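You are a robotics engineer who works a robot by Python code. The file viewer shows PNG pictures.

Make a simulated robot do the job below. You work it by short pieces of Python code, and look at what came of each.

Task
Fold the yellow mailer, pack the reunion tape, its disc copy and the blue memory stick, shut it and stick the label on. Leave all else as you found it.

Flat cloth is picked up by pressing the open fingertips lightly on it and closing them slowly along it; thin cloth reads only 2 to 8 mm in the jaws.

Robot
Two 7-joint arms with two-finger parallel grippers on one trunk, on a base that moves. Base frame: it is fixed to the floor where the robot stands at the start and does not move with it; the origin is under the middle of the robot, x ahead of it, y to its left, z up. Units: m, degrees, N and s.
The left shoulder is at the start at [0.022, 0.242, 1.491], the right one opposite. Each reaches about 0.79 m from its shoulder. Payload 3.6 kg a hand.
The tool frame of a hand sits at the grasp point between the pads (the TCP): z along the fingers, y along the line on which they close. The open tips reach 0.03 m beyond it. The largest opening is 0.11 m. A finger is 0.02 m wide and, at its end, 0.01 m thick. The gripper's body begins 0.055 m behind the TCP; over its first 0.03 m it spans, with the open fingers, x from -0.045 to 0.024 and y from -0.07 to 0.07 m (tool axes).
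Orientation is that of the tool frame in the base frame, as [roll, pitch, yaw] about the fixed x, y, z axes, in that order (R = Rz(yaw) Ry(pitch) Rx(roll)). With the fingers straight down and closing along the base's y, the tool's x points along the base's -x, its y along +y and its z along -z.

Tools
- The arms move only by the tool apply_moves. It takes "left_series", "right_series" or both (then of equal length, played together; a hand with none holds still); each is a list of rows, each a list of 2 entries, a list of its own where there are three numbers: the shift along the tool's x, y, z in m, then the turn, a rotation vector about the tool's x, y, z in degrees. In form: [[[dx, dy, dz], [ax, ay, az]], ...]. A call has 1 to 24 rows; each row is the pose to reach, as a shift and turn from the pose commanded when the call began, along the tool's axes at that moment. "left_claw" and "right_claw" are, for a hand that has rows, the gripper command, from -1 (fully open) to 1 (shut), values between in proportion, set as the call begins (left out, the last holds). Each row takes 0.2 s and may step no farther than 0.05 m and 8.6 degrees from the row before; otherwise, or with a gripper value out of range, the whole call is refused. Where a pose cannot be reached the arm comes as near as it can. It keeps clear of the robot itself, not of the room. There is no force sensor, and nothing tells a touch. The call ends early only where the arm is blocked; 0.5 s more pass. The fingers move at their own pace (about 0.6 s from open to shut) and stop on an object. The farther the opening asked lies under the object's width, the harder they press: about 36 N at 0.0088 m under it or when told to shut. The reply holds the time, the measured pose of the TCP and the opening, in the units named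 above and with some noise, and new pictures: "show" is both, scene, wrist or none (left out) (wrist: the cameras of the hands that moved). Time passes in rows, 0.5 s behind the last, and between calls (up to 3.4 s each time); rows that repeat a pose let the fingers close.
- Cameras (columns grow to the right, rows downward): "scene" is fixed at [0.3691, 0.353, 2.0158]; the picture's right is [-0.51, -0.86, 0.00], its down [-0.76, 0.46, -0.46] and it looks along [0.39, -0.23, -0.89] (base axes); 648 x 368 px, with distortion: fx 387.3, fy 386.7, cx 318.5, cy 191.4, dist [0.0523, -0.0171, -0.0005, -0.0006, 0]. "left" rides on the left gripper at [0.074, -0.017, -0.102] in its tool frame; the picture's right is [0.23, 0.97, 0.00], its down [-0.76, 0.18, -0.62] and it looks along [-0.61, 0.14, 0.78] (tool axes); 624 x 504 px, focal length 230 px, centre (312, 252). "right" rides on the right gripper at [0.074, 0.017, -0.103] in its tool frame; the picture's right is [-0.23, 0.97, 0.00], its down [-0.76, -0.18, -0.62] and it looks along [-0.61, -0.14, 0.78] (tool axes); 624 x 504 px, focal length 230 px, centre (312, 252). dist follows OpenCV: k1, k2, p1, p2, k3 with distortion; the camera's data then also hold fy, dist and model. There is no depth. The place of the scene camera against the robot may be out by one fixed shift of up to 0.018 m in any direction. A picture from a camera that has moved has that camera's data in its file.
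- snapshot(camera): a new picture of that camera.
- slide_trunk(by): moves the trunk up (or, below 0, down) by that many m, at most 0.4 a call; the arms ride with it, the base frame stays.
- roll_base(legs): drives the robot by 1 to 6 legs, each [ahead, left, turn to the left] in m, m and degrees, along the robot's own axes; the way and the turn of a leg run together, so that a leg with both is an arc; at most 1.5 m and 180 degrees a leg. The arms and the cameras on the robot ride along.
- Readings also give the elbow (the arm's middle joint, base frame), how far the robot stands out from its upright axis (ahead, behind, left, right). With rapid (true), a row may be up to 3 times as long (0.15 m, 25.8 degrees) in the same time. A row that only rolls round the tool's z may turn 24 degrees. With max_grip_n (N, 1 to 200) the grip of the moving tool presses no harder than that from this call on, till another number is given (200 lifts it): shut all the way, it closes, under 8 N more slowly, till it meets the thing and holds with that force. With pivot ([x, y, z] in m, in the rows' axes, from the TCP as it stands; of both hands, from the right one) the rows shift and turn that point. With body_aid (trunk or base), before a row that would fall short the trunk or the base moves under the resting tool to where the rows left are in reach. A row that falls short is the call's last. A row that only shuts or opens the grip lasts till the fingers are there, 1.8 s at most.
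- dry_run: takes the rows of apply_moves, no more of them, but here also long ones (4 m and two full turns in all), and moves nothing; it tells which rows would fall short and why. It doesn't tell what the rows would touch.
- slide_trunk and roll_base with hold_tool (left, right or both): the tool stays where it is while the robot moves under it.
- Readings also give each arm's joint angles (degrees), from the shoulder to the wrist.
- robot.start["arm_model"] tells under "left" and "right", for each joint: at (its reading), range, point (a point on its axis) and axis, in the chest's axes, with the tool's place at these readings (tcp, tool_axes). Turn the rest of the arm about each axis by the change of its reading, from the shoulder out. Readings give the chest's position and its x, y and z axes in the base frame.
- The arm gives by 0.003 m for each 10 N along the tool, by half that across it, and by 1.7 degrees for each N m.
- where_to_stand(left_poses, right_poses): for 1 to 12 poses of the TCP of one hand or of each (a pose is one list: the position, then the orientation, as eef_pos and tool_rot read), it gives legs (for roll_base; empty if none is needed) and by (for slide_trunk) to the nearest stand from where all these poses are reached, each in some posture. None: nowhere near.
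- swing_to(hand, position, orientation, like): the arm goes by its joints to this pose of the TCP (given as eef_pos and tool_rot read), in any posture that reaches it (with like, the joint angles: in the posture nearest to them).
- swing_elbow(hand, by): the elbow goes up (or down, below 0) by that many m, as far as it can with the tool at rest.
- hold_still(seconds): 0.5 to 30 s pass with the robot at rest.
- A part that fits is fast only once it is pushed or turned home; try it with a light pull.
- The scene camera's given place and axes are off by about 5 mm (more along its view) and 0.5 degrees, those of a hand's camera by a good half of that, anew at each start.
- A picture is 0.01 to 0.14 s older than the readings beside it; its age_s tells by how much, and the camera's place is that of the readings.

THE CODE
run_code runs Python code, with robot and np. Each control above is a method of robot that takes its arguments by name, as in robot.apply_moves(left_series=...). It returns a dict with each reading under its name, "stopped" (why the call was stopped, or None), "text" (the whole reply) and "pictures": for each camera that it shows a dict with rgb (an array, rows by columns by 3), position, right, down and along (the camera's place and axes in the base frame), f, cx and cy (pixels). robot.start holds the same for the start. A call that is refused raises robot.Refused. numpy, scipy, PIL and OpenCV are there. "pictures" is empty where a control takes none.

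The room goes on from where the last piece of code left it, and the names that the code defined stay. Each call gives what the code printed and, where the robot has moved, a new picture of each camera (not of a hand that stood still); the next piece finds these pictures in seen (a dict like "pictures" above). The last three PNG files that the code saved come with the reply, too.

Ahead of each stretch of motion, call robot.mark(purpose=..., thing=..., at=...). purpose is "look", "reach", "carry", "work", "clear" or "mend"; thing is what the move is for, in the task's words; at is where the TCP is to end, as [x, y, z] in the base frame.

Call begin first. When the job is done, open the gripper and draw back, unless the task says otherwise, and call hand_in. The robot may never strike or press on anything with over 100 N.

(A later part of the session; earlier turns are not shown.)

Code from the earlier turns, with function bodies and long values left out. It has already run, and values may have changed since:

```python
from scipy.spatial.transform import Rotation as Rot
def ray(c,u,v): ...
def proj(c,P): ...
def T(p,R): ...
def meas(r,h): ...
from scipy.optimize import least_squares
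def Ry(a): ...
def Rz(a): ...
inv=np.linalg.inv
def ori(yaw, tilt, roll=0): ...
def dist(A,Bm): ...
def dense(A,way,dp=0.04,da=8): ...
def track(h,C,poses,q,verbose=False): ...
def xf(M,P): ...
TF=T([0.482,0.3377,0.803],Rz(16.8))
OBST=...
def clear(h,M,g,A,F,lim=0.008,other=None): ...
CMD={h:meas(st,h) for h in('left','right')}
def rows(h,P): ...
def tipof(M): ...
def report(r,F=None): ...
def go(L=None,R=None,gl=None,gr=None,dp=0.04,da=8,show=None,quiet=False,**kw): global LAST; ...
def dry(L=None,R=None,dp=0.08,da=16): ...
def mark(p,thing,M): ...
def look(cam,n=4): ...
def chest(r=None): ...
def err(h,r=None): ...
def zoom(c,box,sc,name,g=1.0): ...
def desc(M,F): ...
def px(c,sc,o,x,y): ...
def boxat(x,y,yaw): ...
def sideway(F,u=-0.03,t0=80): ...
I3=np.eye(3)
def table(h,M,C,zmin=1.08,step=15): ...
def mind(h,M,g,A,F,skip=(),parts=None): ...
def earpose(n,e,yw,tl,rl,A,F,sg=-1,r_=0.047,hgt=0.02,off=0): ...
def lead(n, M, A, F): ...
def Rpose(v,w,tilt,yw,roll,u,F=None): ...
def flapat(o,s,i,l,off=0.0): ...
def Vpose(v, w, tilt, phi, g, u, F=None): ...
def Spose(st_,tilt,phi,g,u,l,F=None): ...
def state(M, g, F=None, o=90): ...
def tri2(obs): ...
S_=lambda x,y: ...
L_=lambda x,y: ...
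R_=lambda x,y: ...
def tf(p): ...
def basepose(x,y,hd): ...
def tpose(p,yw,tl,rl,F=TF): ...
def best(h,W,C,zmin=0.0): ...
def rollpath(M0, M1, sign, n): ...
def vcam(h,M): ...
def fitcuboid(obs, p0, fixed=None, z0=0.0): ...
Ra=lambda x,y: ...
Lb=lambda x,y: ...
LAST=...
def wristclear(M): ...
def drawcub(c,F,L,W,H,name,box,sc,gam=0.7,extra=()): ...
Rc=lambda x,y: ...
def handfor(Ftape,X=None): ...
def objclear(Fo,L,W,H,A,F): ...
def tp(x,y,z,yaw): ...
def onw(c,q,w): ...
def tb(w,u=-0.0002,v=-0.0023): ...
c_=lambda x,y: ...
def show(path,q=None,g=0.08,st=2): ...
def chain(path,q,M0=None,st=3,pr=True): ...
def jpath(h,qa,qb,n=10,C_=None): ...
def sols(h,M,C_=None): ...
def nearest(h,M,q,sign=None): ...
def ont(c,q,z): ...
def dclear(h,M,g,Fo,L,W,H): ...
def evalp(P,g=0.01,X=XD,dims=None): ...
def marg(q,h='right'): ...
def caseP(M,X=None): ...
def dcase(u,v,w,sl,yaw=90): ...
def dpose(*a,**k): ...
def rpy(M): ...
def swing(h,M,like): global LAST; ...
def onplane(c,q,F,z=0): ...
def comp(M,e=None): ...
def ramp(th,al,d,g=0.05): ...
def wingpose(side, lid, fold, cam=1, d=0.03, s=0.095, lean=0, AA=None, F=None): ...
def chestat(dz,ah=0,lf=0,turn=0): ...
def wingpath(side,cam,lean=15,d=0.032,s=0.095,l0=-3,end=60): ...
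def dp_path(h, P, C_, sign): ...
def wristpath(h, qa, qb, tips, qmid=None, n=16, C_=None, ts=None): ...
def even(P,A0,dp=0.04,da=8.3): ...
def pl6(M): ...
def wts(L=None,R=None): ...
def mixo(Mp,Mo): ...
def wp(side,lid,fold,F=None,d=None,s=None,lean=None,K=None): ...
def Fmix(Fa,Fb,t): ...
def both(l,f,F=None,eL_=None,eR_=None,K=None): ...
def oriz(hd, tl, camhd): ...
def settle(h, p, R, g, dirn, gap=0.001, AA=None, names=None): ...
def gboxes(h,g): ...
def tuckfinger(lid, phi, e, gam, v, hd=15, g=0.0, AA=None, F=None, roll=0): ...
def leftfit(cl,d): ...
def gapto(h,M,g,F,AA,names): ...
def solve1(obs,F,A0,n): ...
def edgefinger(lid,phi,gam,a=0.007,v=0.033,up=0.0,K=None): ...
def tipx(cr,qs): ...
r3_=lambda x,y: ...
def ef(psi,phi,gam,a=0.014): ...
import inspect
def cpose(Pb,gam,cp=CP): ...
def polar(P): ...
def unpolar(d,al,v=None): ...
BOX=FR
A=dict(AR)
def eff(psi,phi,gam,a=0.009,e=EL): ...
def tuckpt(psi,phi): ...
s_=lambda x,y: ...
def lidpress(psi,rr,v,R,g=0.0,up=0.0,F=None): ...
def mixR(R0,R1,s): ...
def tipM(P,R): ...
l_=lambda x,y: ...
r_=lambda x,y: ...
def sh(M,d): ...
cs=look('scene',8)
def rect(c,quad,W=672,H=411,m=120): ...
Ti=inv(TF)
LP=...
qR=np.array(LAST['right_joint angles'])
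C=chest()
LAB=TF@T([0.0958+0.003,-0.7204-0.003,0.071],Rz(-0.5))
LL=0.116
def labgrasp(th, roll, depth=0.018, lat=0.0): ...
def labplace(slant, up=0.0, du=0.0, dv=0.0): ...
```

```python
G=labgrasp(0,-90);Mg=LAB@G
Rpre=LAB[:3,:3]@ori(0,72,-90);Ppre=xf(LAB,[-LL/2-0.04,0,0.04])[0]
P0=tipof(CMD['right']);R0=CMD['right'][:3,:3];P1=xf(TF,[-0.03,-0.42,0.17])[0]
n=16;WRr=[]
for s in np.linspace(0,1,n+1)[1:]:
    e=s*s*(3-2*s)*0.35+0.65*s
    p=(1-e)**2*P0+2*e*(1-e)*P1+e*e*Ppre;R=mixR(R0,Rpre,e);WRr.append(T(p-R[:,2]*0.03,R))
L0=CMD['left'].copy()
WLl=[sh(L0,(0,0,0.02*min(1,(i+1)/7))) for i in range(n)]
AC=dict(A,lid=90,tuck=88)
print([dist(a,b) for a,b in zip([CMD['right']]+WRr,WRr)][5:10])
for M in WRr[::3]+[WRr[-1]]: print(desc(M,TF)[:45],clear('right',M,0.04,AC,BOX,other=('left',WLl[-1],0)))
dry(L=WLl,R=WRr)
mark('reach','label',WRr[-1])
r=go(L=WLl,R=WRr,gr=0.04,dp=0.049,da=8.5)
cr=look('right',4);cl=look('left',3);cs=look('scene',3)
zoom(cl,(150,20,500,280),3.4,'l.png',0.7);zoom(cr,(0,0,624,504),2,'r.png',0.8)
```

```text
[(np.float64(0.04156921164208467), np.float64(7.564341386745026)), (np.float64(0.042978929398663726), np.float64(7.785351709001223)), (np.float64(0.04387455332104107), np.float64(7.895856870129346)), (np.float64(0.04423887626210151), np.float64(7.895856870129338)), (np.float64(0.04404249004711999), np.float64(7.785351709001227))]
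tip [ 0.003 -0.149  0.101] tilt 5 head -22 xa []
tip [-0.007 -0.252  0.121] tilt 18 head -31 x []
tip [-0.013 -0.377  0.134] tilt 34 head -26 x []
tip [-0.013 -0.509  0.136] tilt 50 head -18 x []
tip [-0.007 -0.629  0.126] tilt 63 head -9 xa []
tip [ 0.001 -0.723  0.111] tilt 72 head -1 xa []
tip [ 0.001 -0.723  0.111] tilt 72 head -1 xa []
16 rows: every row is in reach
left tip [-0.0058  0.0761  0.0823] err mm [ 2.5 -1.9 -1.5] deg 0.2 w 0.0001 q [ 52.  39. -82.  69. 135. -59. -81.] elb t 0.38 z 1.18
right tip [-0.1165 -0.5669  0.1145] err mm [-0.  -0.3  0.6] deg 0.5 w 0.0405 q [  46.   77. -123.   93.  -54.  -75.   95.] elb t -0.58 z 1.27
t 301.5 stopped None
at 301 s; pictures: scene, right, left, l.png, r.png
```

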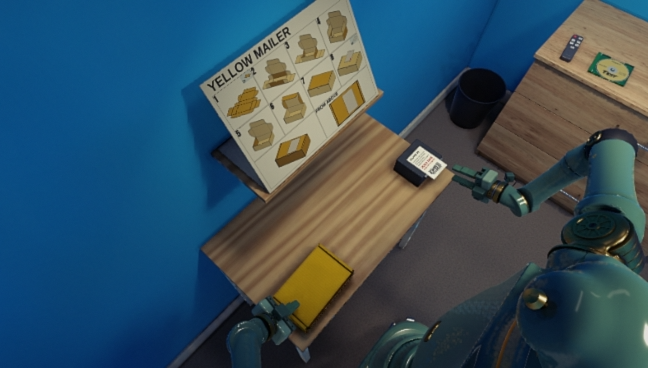

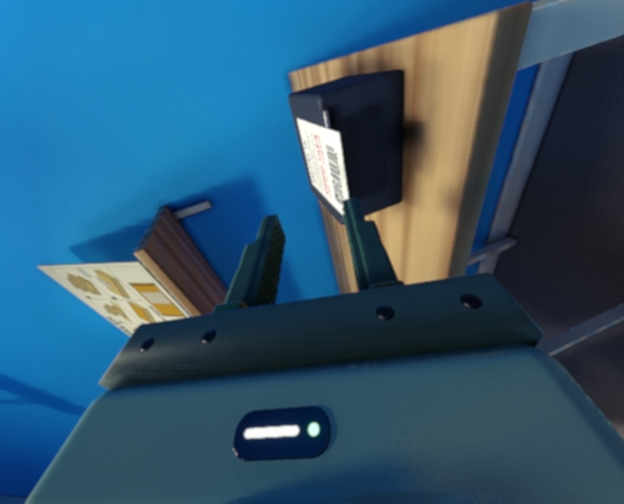

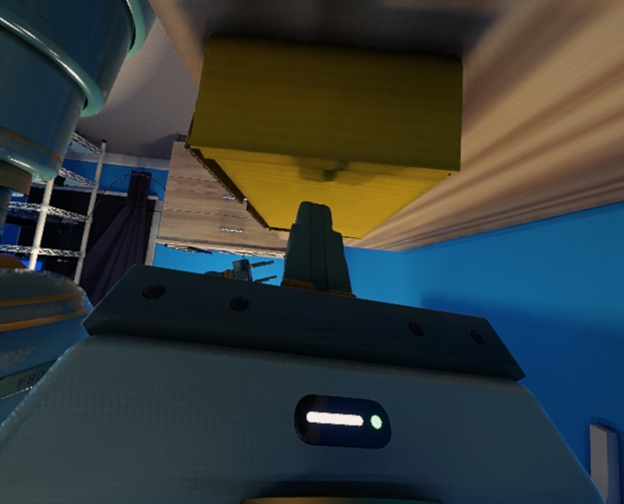

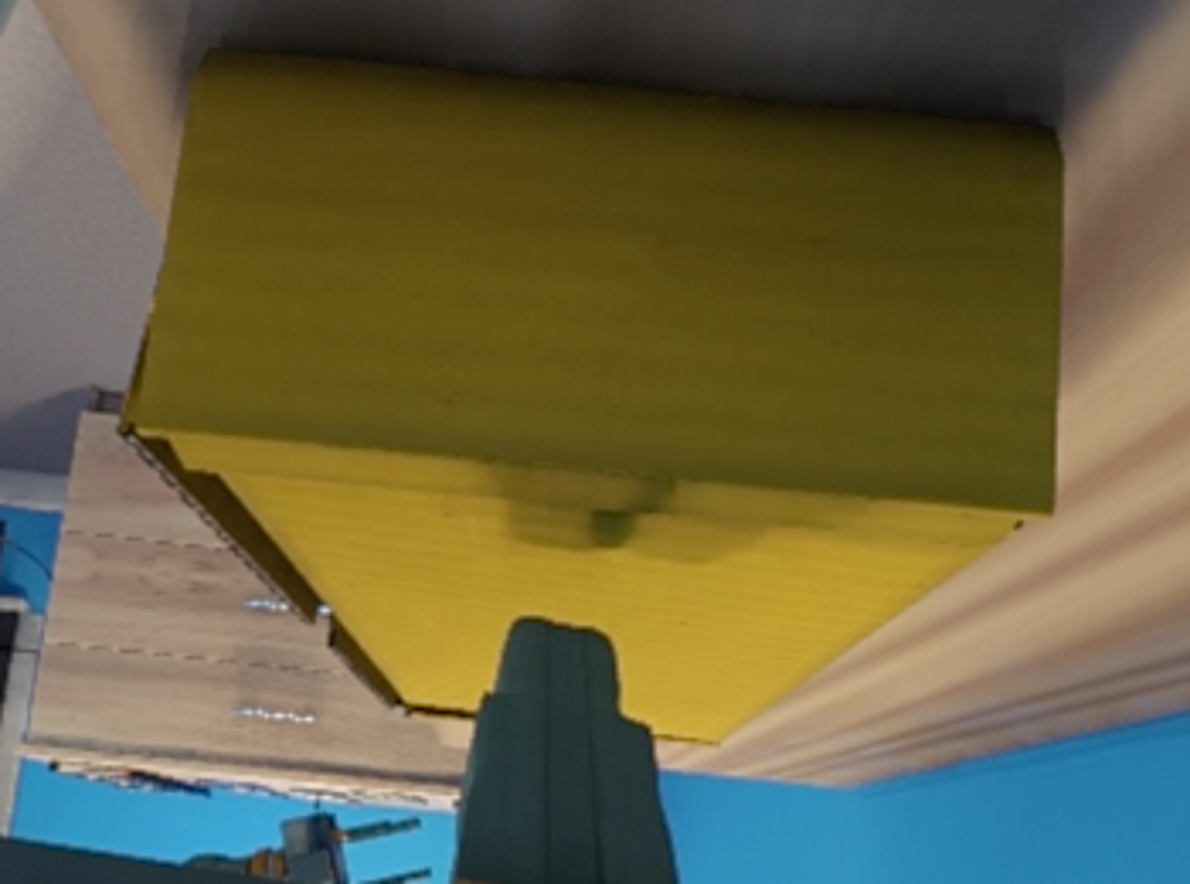

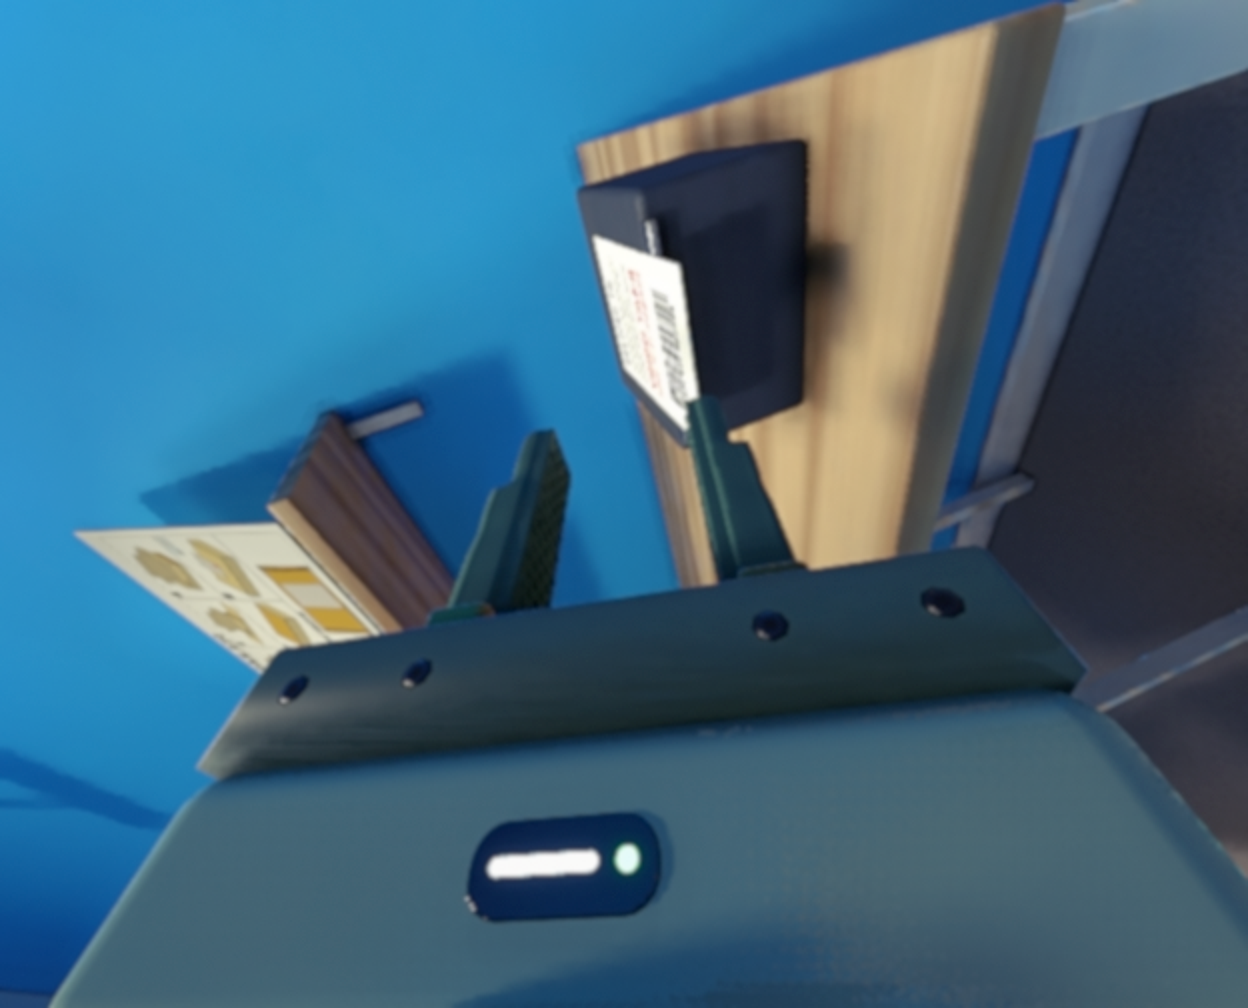

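```python
zoom(cr,(275,60,415,235),6.5,'r.png',0.9)
zoom(cs,(385,130,475,200),12,'s.png',0.9)
zoom(cs,(250,230,370,350),9,'s2.png',0.8)
```

```text
at 301 s; pictures: r.png, s.png, s2.png
```

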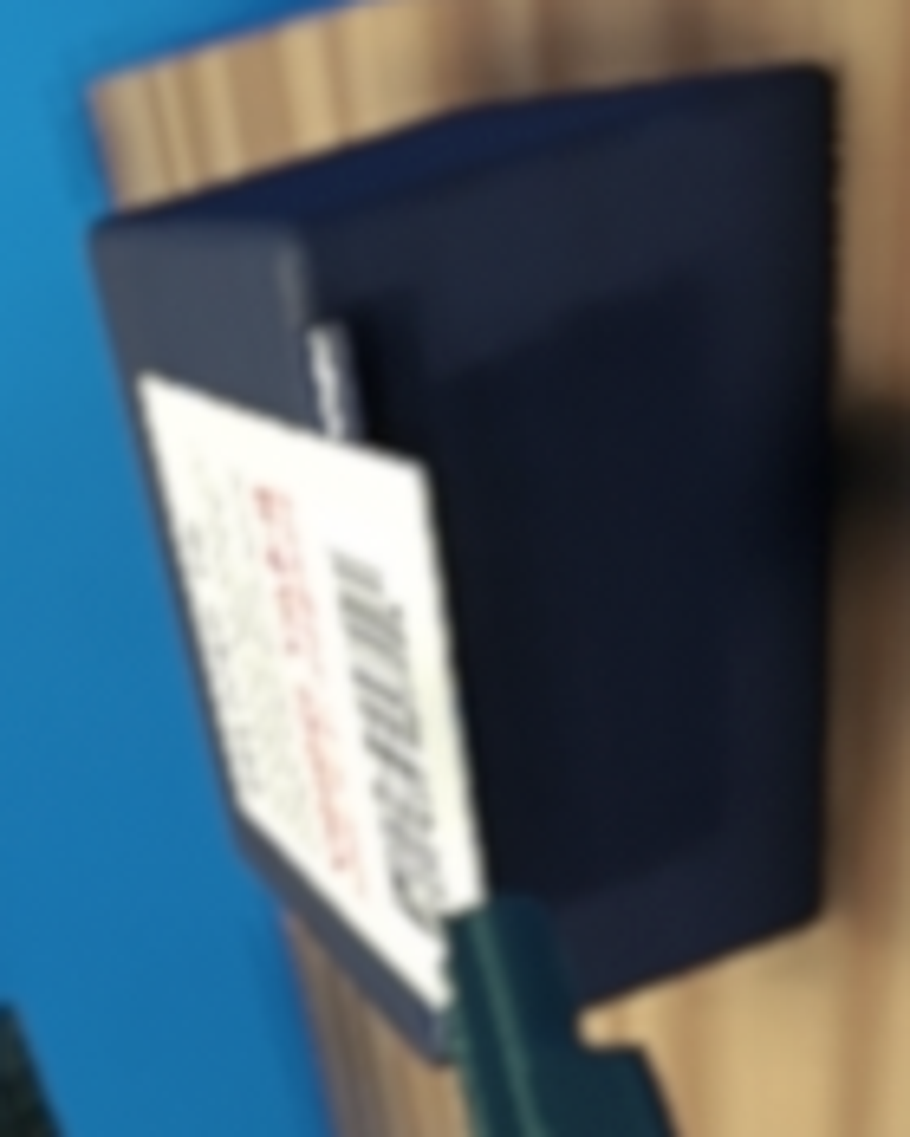

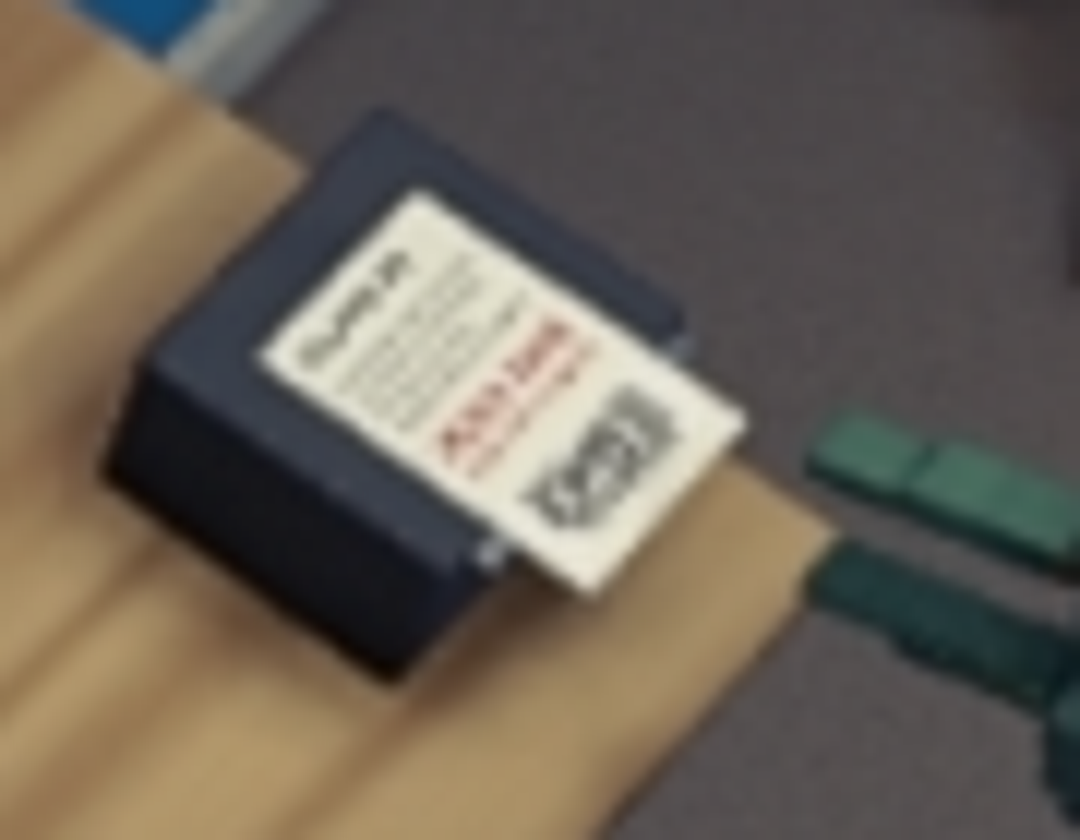

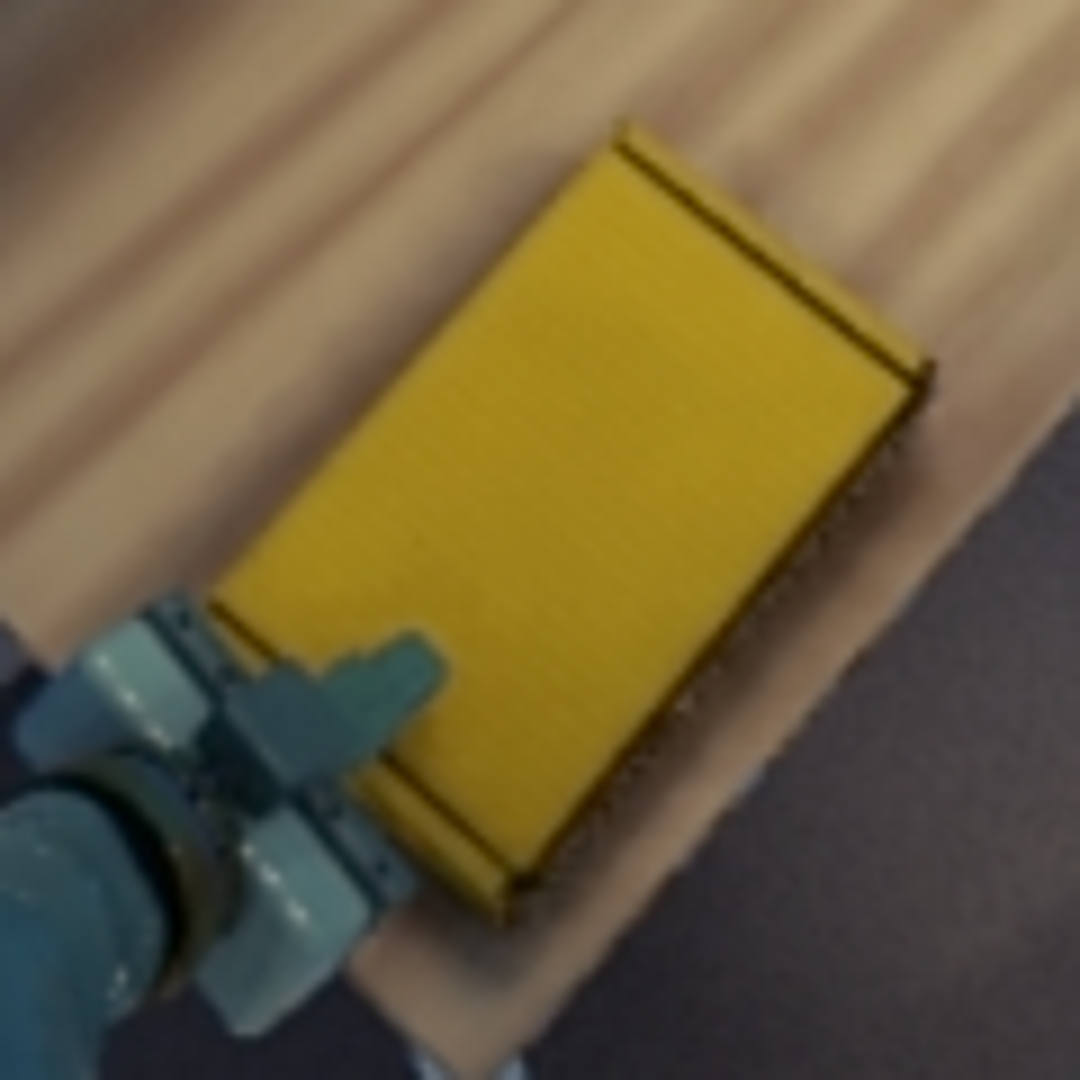

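```python
r_=lambda x,y:px(cr,6.5,(275,60),x,y);s_=lambda x,y:px(cs,12,(385,130),x,y)
def lineres(c,q,a,b):
    a=a-c['position'];b=b-c['position'];nn=np.cross(a,b);nn/=np.linalg.norm(nn);d=np.ravel(ray(c,q[0],q[1]));return nn@d/np.linalg.norm(d)*c['f']*1.3
def labfit(wS):
    def f(p):
        F=TF@T(p[:3],Rz(p[3]));l,w=p[4]/2,p[5]/2;K=xf(F,[[l,w,0],[l,-w,0],[-l,-w,0],[-l,w,0]])
        o=list(proj(cr,K[1])[0]-r_(139,374))+list(proj(cr,K[2])[0]-r_(424,465))+list(proj(cr,K[0])[0]-r_(238,805))
        o+=[lineres(cr,r_(430,1000),K[0],K[3]),lineres(cr,r_(482,890),K[2],K[3])]
        sh_=TF[:3,:3]@np.array([p[6],p[7],0])
        for k,q in enumerate([(258,356),(418,190),(749,423),(591,596)]): o+=list(proj(cs,K[k]+sh_)[0]-s_(*q))
        return np.r_[o,p[6:8]*wS]
    s=least_squares(f,[0.097,-0.722,0.071,0,0.116,0.077,0,0],x_scale=[.01,.01,.01,5,.01,.01,.01,.01]);print(s.x.round(4),s.fun.round(1));return s.x
p1=labfit(1);p2=labfit(200)
print('dispenser foot',[xf(Ti,onplane(cr,r_(*q),TF))[0].round(4) for q in[(833,68),(820,915)]],xf(Ti,onplane(cs,s_(395,688),TF))[0].round(4))
print('bar',xf(Ti,onplane(cr,r_(345,325),TF@T([0,0,0.068],I3)))[0].round(4))
Mm=meas(LAST,'right');print(desc(Mm,TF))
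# finger tips as the scene camera sees them
print(proj(cs,xf(Mm,[[0.01,-0.03,0.03],[-0.01,-0.03,0.03],[0.01,0.02,0.03],[-0.01,0.02,0.03]])).round(1),[s_(*q).round(1) for q in[(848,408),(806,455),(845,540),(808,578)]])
```

```text
[ 0.0838 -0.7238  0.0744 -0.6679  0.1165  0.0749  0.0114  0.0058] [-0.5 -0.3 -0.4  0.2  0.6  0.2  0.2  0.2 -0.  -0.3 -0.3  0.2  0.   0.2  0.2 -0.1  0.   0. ]
[ 0.0921 -0.7211  0.0719 -0.8101  0.1191  0.0775  0.0034  0.0012] [-0.1 -0.3 -0.6  0.4  0.9  0.2  0.5 -0.1 -0.4 -0.3 -0.2 -0.2  0.6  0.3  0.4  0.3  0.7  0.2]
dispenser foot [array([ 0.0649, -0.779 ,  0.    ]), array([ 0.0674, -0.6652,  0.    ])] [ 0.0714 -0.6621 -0.    ]
bar [ 0.0583 -0.7701  0.068 ]
tip [ 0.001 -0.723  0.112] tilt 72 head 0 xaxis [ 0. -1.  0.]
[[456.1 163.5]
 [452.6 167.4]
 [455.6 173.7]
 [452.1 177.5]] [array([455.2, 163.5]), array([451.7, 167.4]), array([454.9, 174.5]), array([451.8, 177.7])]
at 301 s; pictures: none, as the robot has not moved
```

```python
LAB=TF@T([0.0925,-0.722,0.072],Rz(-0.6));G=labgrasp(0,-90);Mg=LAB@G
def ltip(x,z,tl): R=LAB[:3,:3]@ori(0,tl,-90);return T(xf(LAB,[-LL/2+x,0,z])[0]-R[:,2]*0.03,R)
W=[ltip(-0.028,0.024,79),ltip(-0.016,0.009,86),ltip(-0.002,0.001,90),ltip(0.018,0.0,90)]
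dry(R=W)
mark('reach','label',W[-1])
r=go(R=W,gr=0.03,dp=0.015,da=6)
print(desc(meas(r,'right'),TF),TF[:3,:3].T@err('right'))
cr=look('right',4);cs=look('scene',3)
zoom(cr,(230,90,410,270),6,'r.png',0.9);zoom(cs,(385,130,475,200),12,'s.png',0.9)
```

```text
4 rows: every row is in reach
left tip [-0.0058  0.0762  0.0823] err mm [ 2.6 -1.8 -1.5] deg 0.2 w 0.0001 q [ 52.  39. -82.  69. 135. -59. -81.] elb t 0.38 z 1.18
right tip [-0.0635 -0.5682  0.0789] err mm [ 1.7 -1.1  4.6] deg 0.5 w 0.0302 q [  31.   54. -112.   58.  -47.  -95.  116.] elb t -0.52 z 1.16
t 303.4 stopped None
tip [ 0.054 -0.723  0.077] tilt 90 head -1 xaxis [-0.01 -1.    0.01] [ 1.7229 -1.1181  4.5906]
at 303 s; pictures: scene, right, r.png, s.png
```

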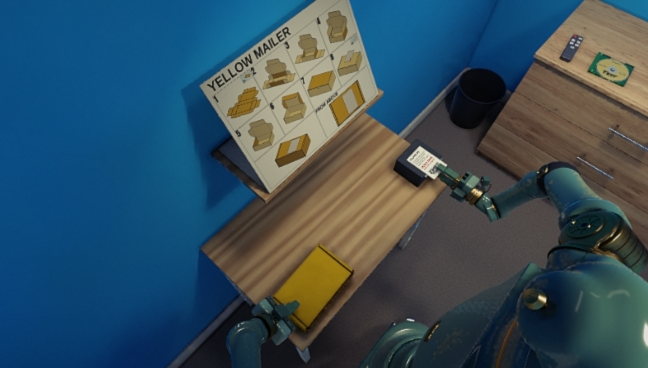

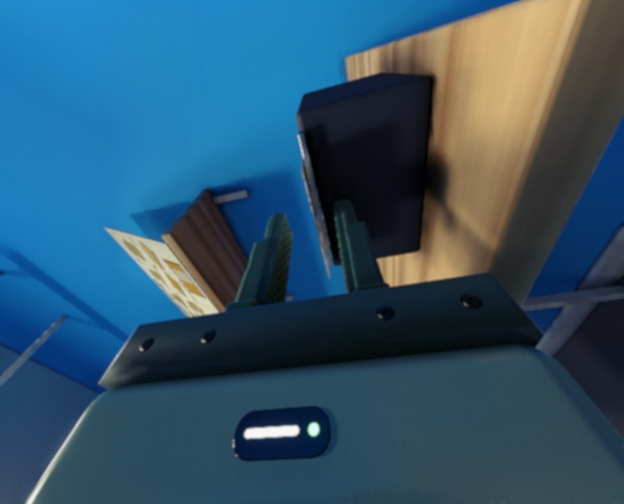

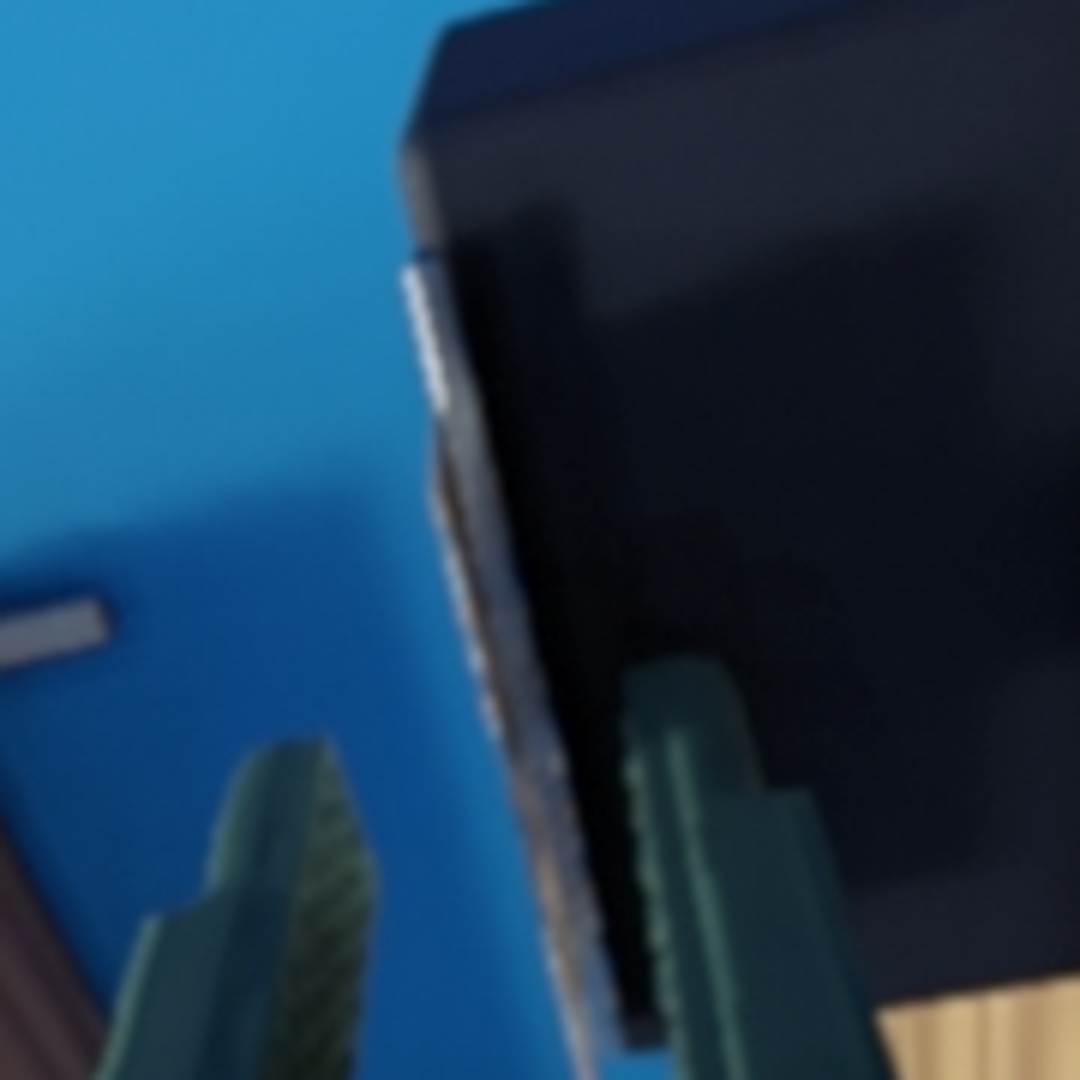

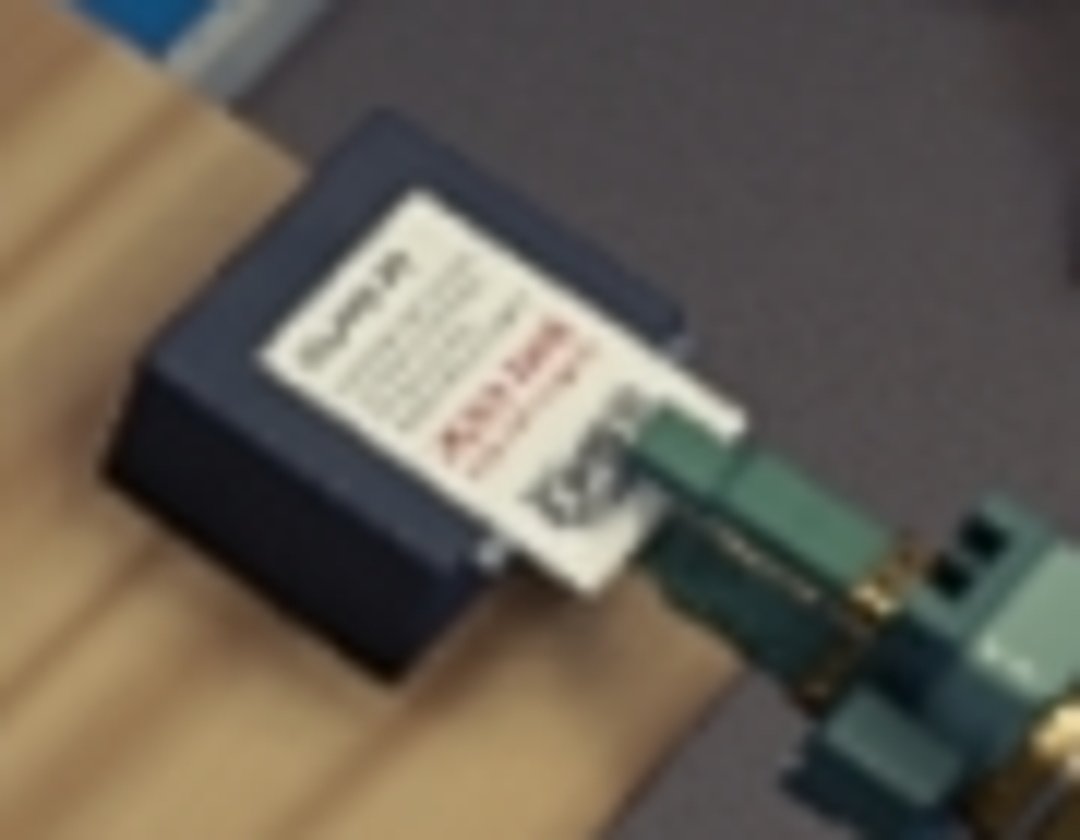

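```python
r_=lambda x,y:px(cr,6,(230,90),x,y)
PL=TF@T([0.0345,0,0],Ry(90))
for q in[(434,490),(478,665),(550,920),(590,1075)]:
    P=onplane(cr,r_(*q),PL);print(xf(Ti,P)[0].round(4),xf(inv(meas(LAST,'right')),P)[0].round(4))
Mm=meas(LAST,'right')
print('pads',(proj(cr,xf(Mm,[[0.01,-0.015,0.03],[0.01,0.015,0.03],[0.01,0,0.03]]))+.5-[230,90])*6)
print('cam',xf(Ti,cr['position']))
```

```text
[ 0.0345 -0.7594  0.0711] [0.0368 0.0058 0.0106]
[ 0.0345 -0.7435  0.0712] [0.021  0.0056 0.0105]
[ 0.0345 -0.7148  0.0707] [-0.0078  0.006   0.0102]
[ 0.0345 -0.6931  0.0707] [-0.0294  0.0059  0.0101]
pads [[317.9408 716.0595]
 [594.0565 656.3011]
 [453.8839 686.638 ]]
cam [[-0.079  -0.7955  0.0576]]
at 303 s; pictures: none, as the robot has not moved
```

```python
M1=T(CMD['right'][:3,3]+[0,0,-0.005],CMD['right'][:3,:3])
mark('reach','label',M1)
r=robot.apply_moves(right_series=rows('right',[M1,M1,M1,M1]),right_claw=1.0,max_grip_n=20);LAST=r;CMD['right']=M1;report(r)
print(desc(meas(r,'right'),TF),TF[:3,:3].T@err('right'))
cr=look('right',4);cs=look('scene',3)
zoom(cr,(230,90,410,300),5,'r.png',0.9);zoom(cs,(385,130,475,200),12,'s.png',0.9)
```

```text
left tip [-0.0061  0.0763  0.0826] err mm [ 2.3 -1.7 -1.2] deg 0.2 w 0.0001 q [ 52.  39. -82.  69. 135. -59. -81.] elb t 0.38 z 1.18
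right tip [-0.0642 -0.5686  0.0739] err mm [ 1.1 -1.5  4.6] deg 0.5 w 0.0 q [  31.   53. -112.   56.  -47.  -95.  117.] elb t -0.52 z 1.16
t 304.7 stopped None
tip [ 0.054 -0.723  0.072] tilt 90 head -0 xaxis [-0.01 -1.    0.01] [ 1.0433 -1.5382  4.6476]
at 305 s; pictures: scene, right, r.png, s.png
```

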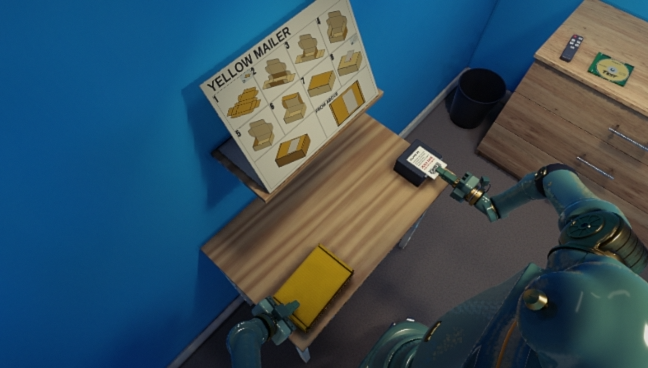

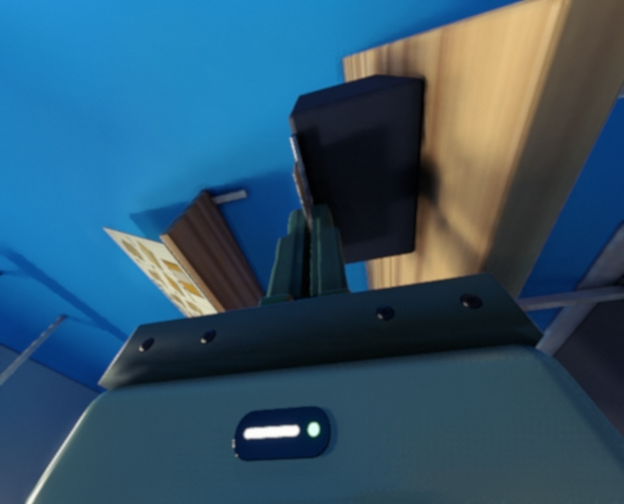

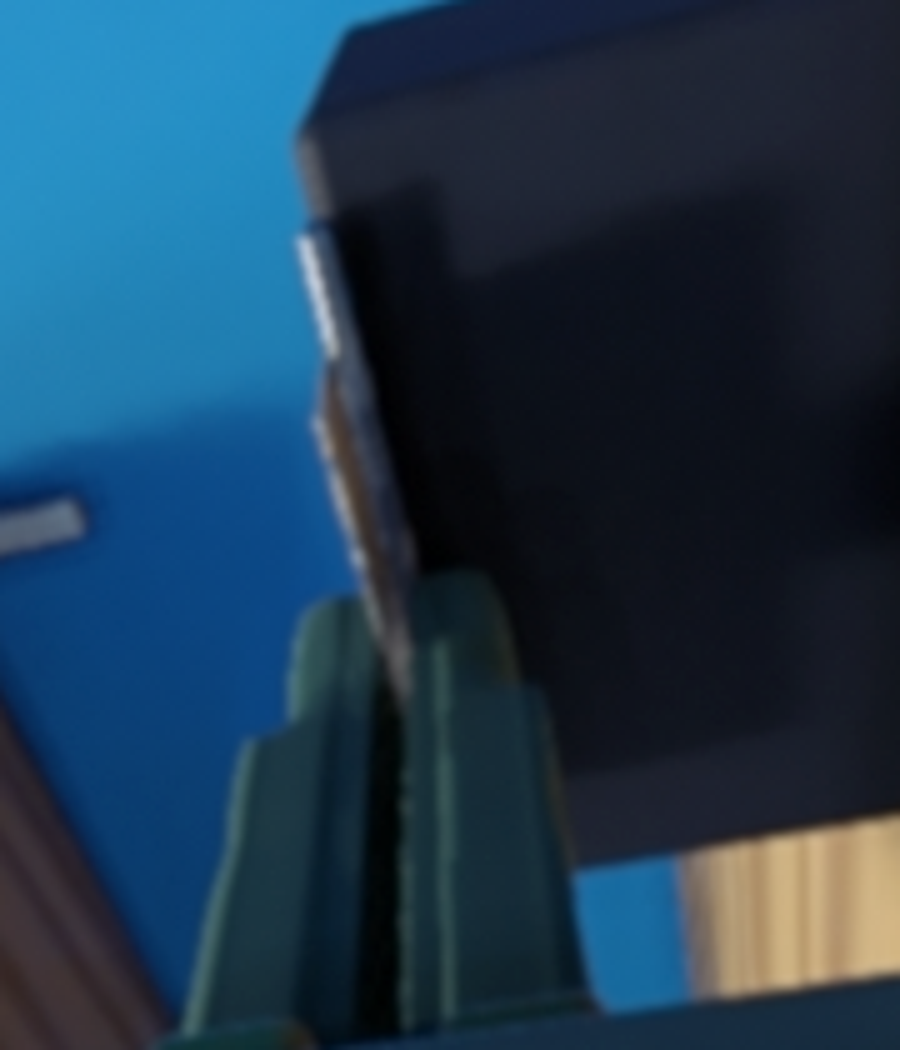

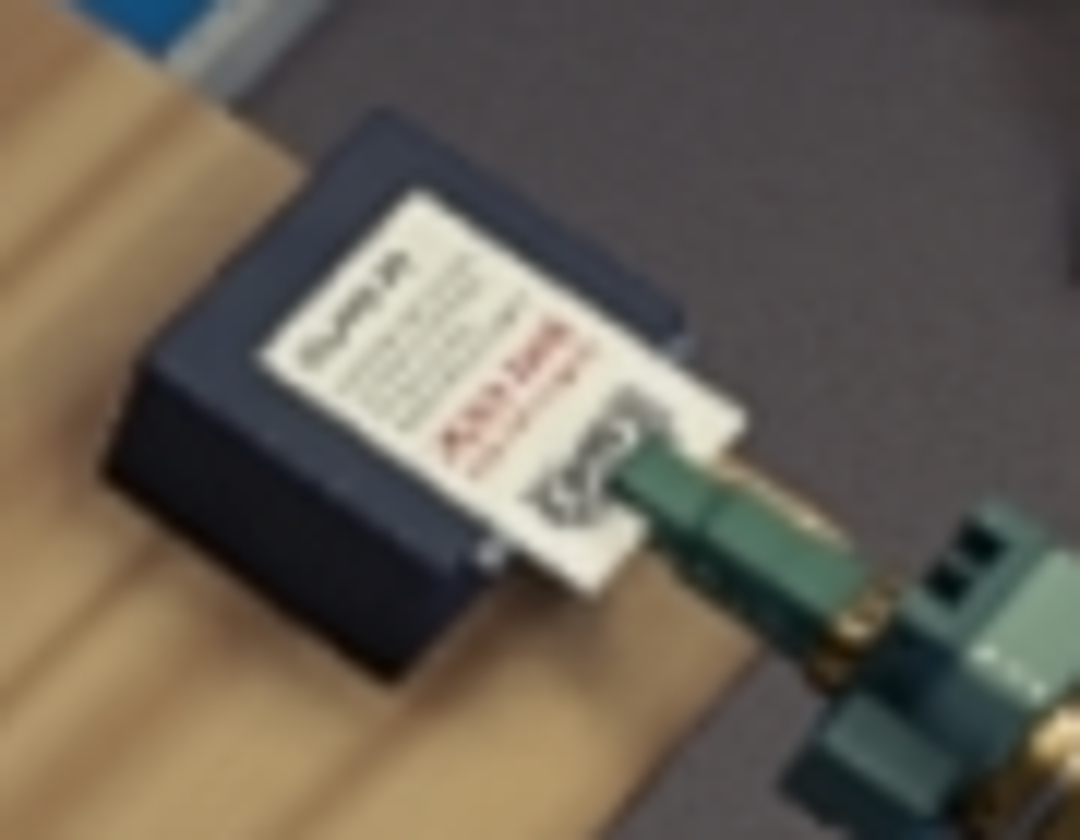

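```python
M1=CMD['right'].copy()
def sht(M,d): return T(M[:3,3]+TF[:3,:3]@np.array(d),M[:3,:3])
W=[sht(M1,d) for d in[(-0.001,0,0.007),(-0.003,0,0.014),(-0.007,0,0.023),(-0.012,0.002,0.035),(-0.017,0.008,0.048)]]
mark('carry','label',W[-1])
r=go(R=W,dp=0.02)
print(desc(meas(r,'right'),TF),TF[:3,:3].T@err('right'))
cr=look('right',4);cs=look('scene',3)
zoom(cr,(230,50,450,300),4.4,'r.png',0.9);zoom(cs,(385,125,475,200),12,'s.png',0.9)
```

```text
left tip [-0.0058  0.0764  0.0823] err mm [ 2.5 -1.6 -1.5] deg 0.2 w 0.0001 q [ 52.  39. -82.  69. 135. -59. -80.] elb t 0.38 z 1.18
right tip [-0.079  -0.5607  0.1223] err mm [ 2.5 -2.2  4.9] deg 0.3 w 0.0 q [  36.   65. -115.   77.  -48.  -97.  108.] elb t -0.55 z 1.21
t 306.2 stopped None
tip [ 0.038 -0.716  0.12 ] tilt 90 head -1 xaxis [-0.01 -1.    0.  ] [ 2.5484 -2.1446  4.8953]
at 306 s; pictures: scene, right, r.png, s.png
```

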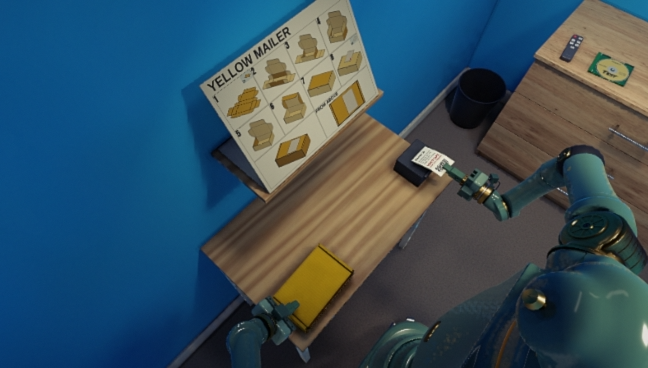

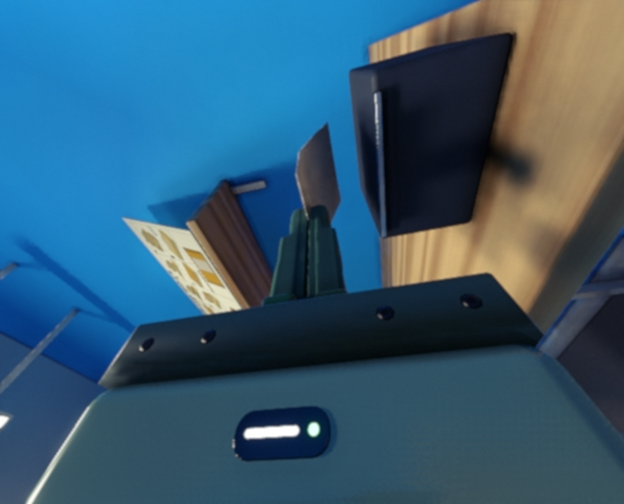

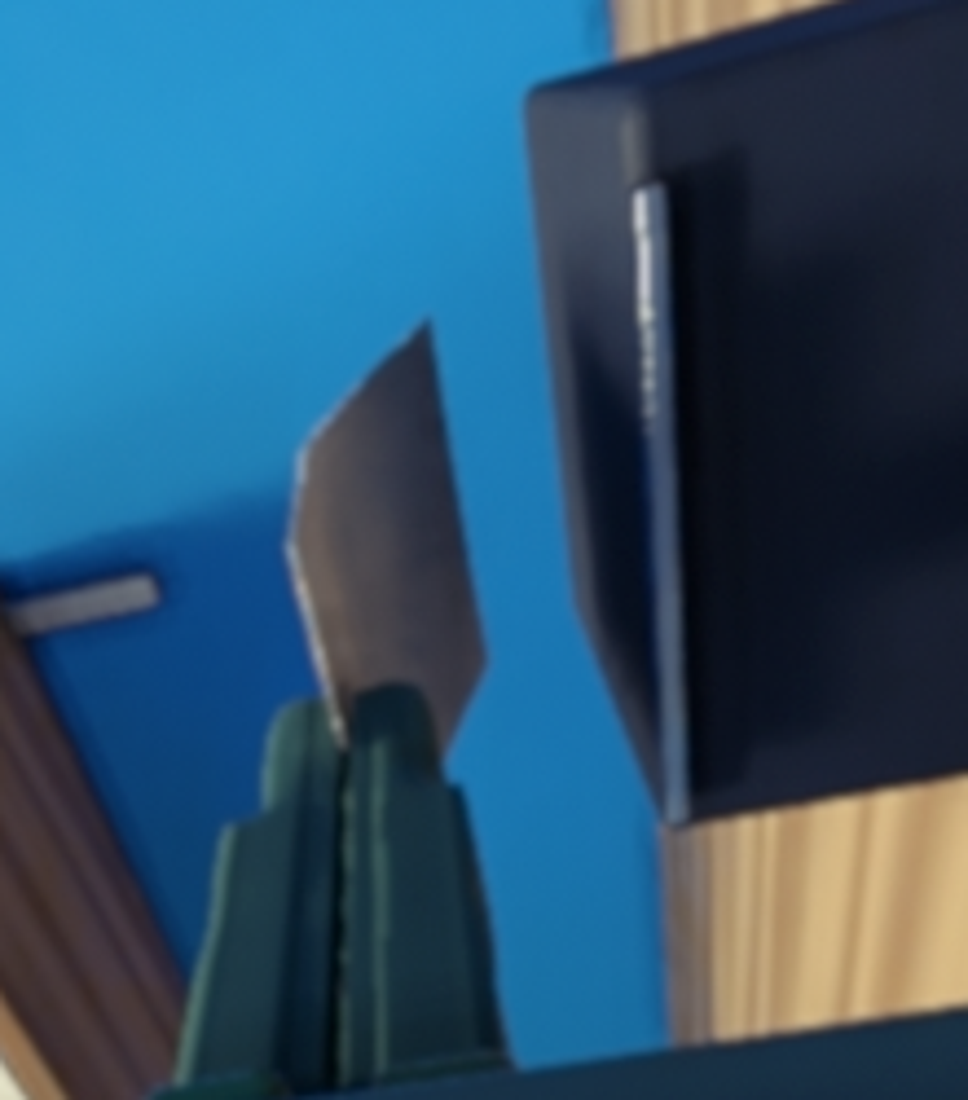

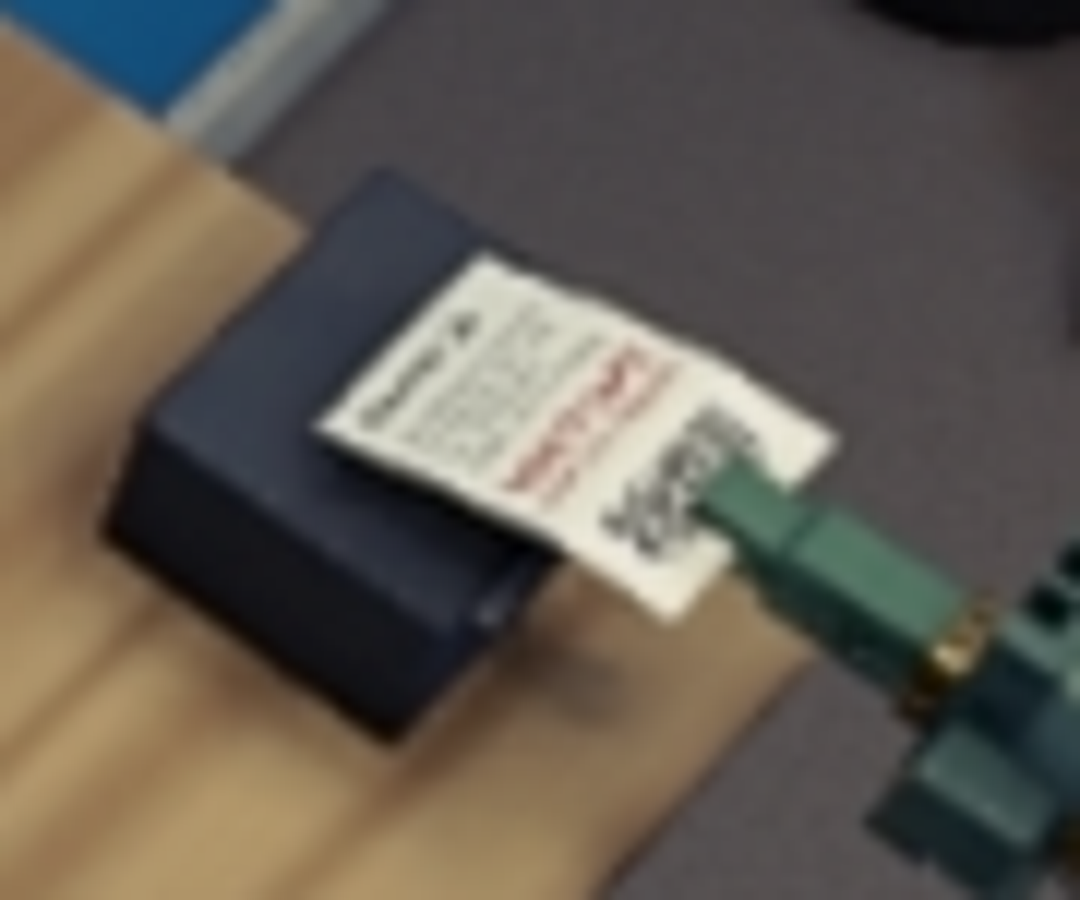

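```python
r_=lambda x,y:px(cr,4.4,(230,50),x,y);s_=lambda x,y:px(cs,12,(385,125),x,y)
Mm=meas(LAST,'right')
def labpts(p,M,s1=None):
    # p: lateral, front edge z, yaw, first length, droop1, droop2, length, width ; tool frame (x right, y down, z ahead)
    x0,z0,yw,l1,d1,d2,L,w=p[:8];out=[]
    l2=(L-l1)/2;c=[np.array([0,0,0]),np.array([0,0,l1])]
    c.append(c[-1]+l2*np.array([0,np.sin(np.radians(d1)),np.cos(np.radians(d1))]));c.append(c[-1]+l2*np.array([0,np.sin(np.radians(d2)),np.cos(np.radians(d2))]))
    P=np.array([[q+[s*w/2,0,0] for s in(1,-1)] for q in c]).reshape(-1,3)@Ry(yw).T+[x0,0,z0]
    return xf(M,P).reshape(4,2,3)
def f(p):
    K=labpts(p,Mm);sh_=TF[:3,:3]@np.array([p[8],p[9],0])
    o=list(proj(cr,K[3,0])[0]-r_(429,320))+list(proj(cr,K[3,1])[0]-r_(486,662))+list(proj(cr,K[0,0])[0]-r_(289,545))+list(0.5*(proj(cr,K[1,0])[0]-r_(302,455)))
    o+=[lineres(cr,r_(360,382),K[2,0],K[3,0])*0.5,lineres(cr,r_(338,725),K[0,0],K[0,1])]
    for k,q in[((3,1),(314,428)),((3,0),(482,253)),((0,0),(839,440)),((0,1),(668,624))]: o+=list(proj(cs,K[k]+sh_)[0]-s_(*q))
    for k,q in[([0.01,-0.008,0.03],(738,455)),([-0.01,-0.008,0.03],(697,493))]: o+=list(0.7*(proj(cs,xf(Mm,k)+sh_)[0]-s_(*q)))
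    return np.r_[o,p[8:10]*30,(p[4]-p[5])*0.02]
s=least_squares(f,[0,0.0105,0,0.035,15,20,0.116,0.077,0,0],x_scale=[.01,.01,5,.01,5,5,.01,.01,.01,.01]);PLB=s.x;print(s.x.round(4),s.fun.round(1))
print(labpts(PLB,np.eye(4)).round(4))
zoom(cr,(280,115,350,225),10,'r.png',0.7)
```

```text
[-0.0013  0.0079 -0.4856  0.0353 11.5956 17.8553  0.1171  0.0752  0.0039  0.0023] [-0.3 -0.5  0.3  0.4  0.5 -0.   0.5  0.1 -0.   1.   0.3 -0.5 -0.5  0.3  0.1  0.6  1.1  0.  -0.7 -0.5 -0.8 -0.   0.1  0.1 -0.1]
[[[ 0.0363  0.      0.0082]
  [-0.0389  0.      0.0076]]

 [[ 0.036   0.      0.0435]
  [-0.0392  0.      0.0428]]

 [[ 0.0357  0.0082  0.0835]
  [-0.0396  0.0082  0.0829]]

 [[ 0.0353  0.0208  0.1225]
  [-0.0399  0.0208  0.1218]]]
at 306 s; pictures: r.png
```

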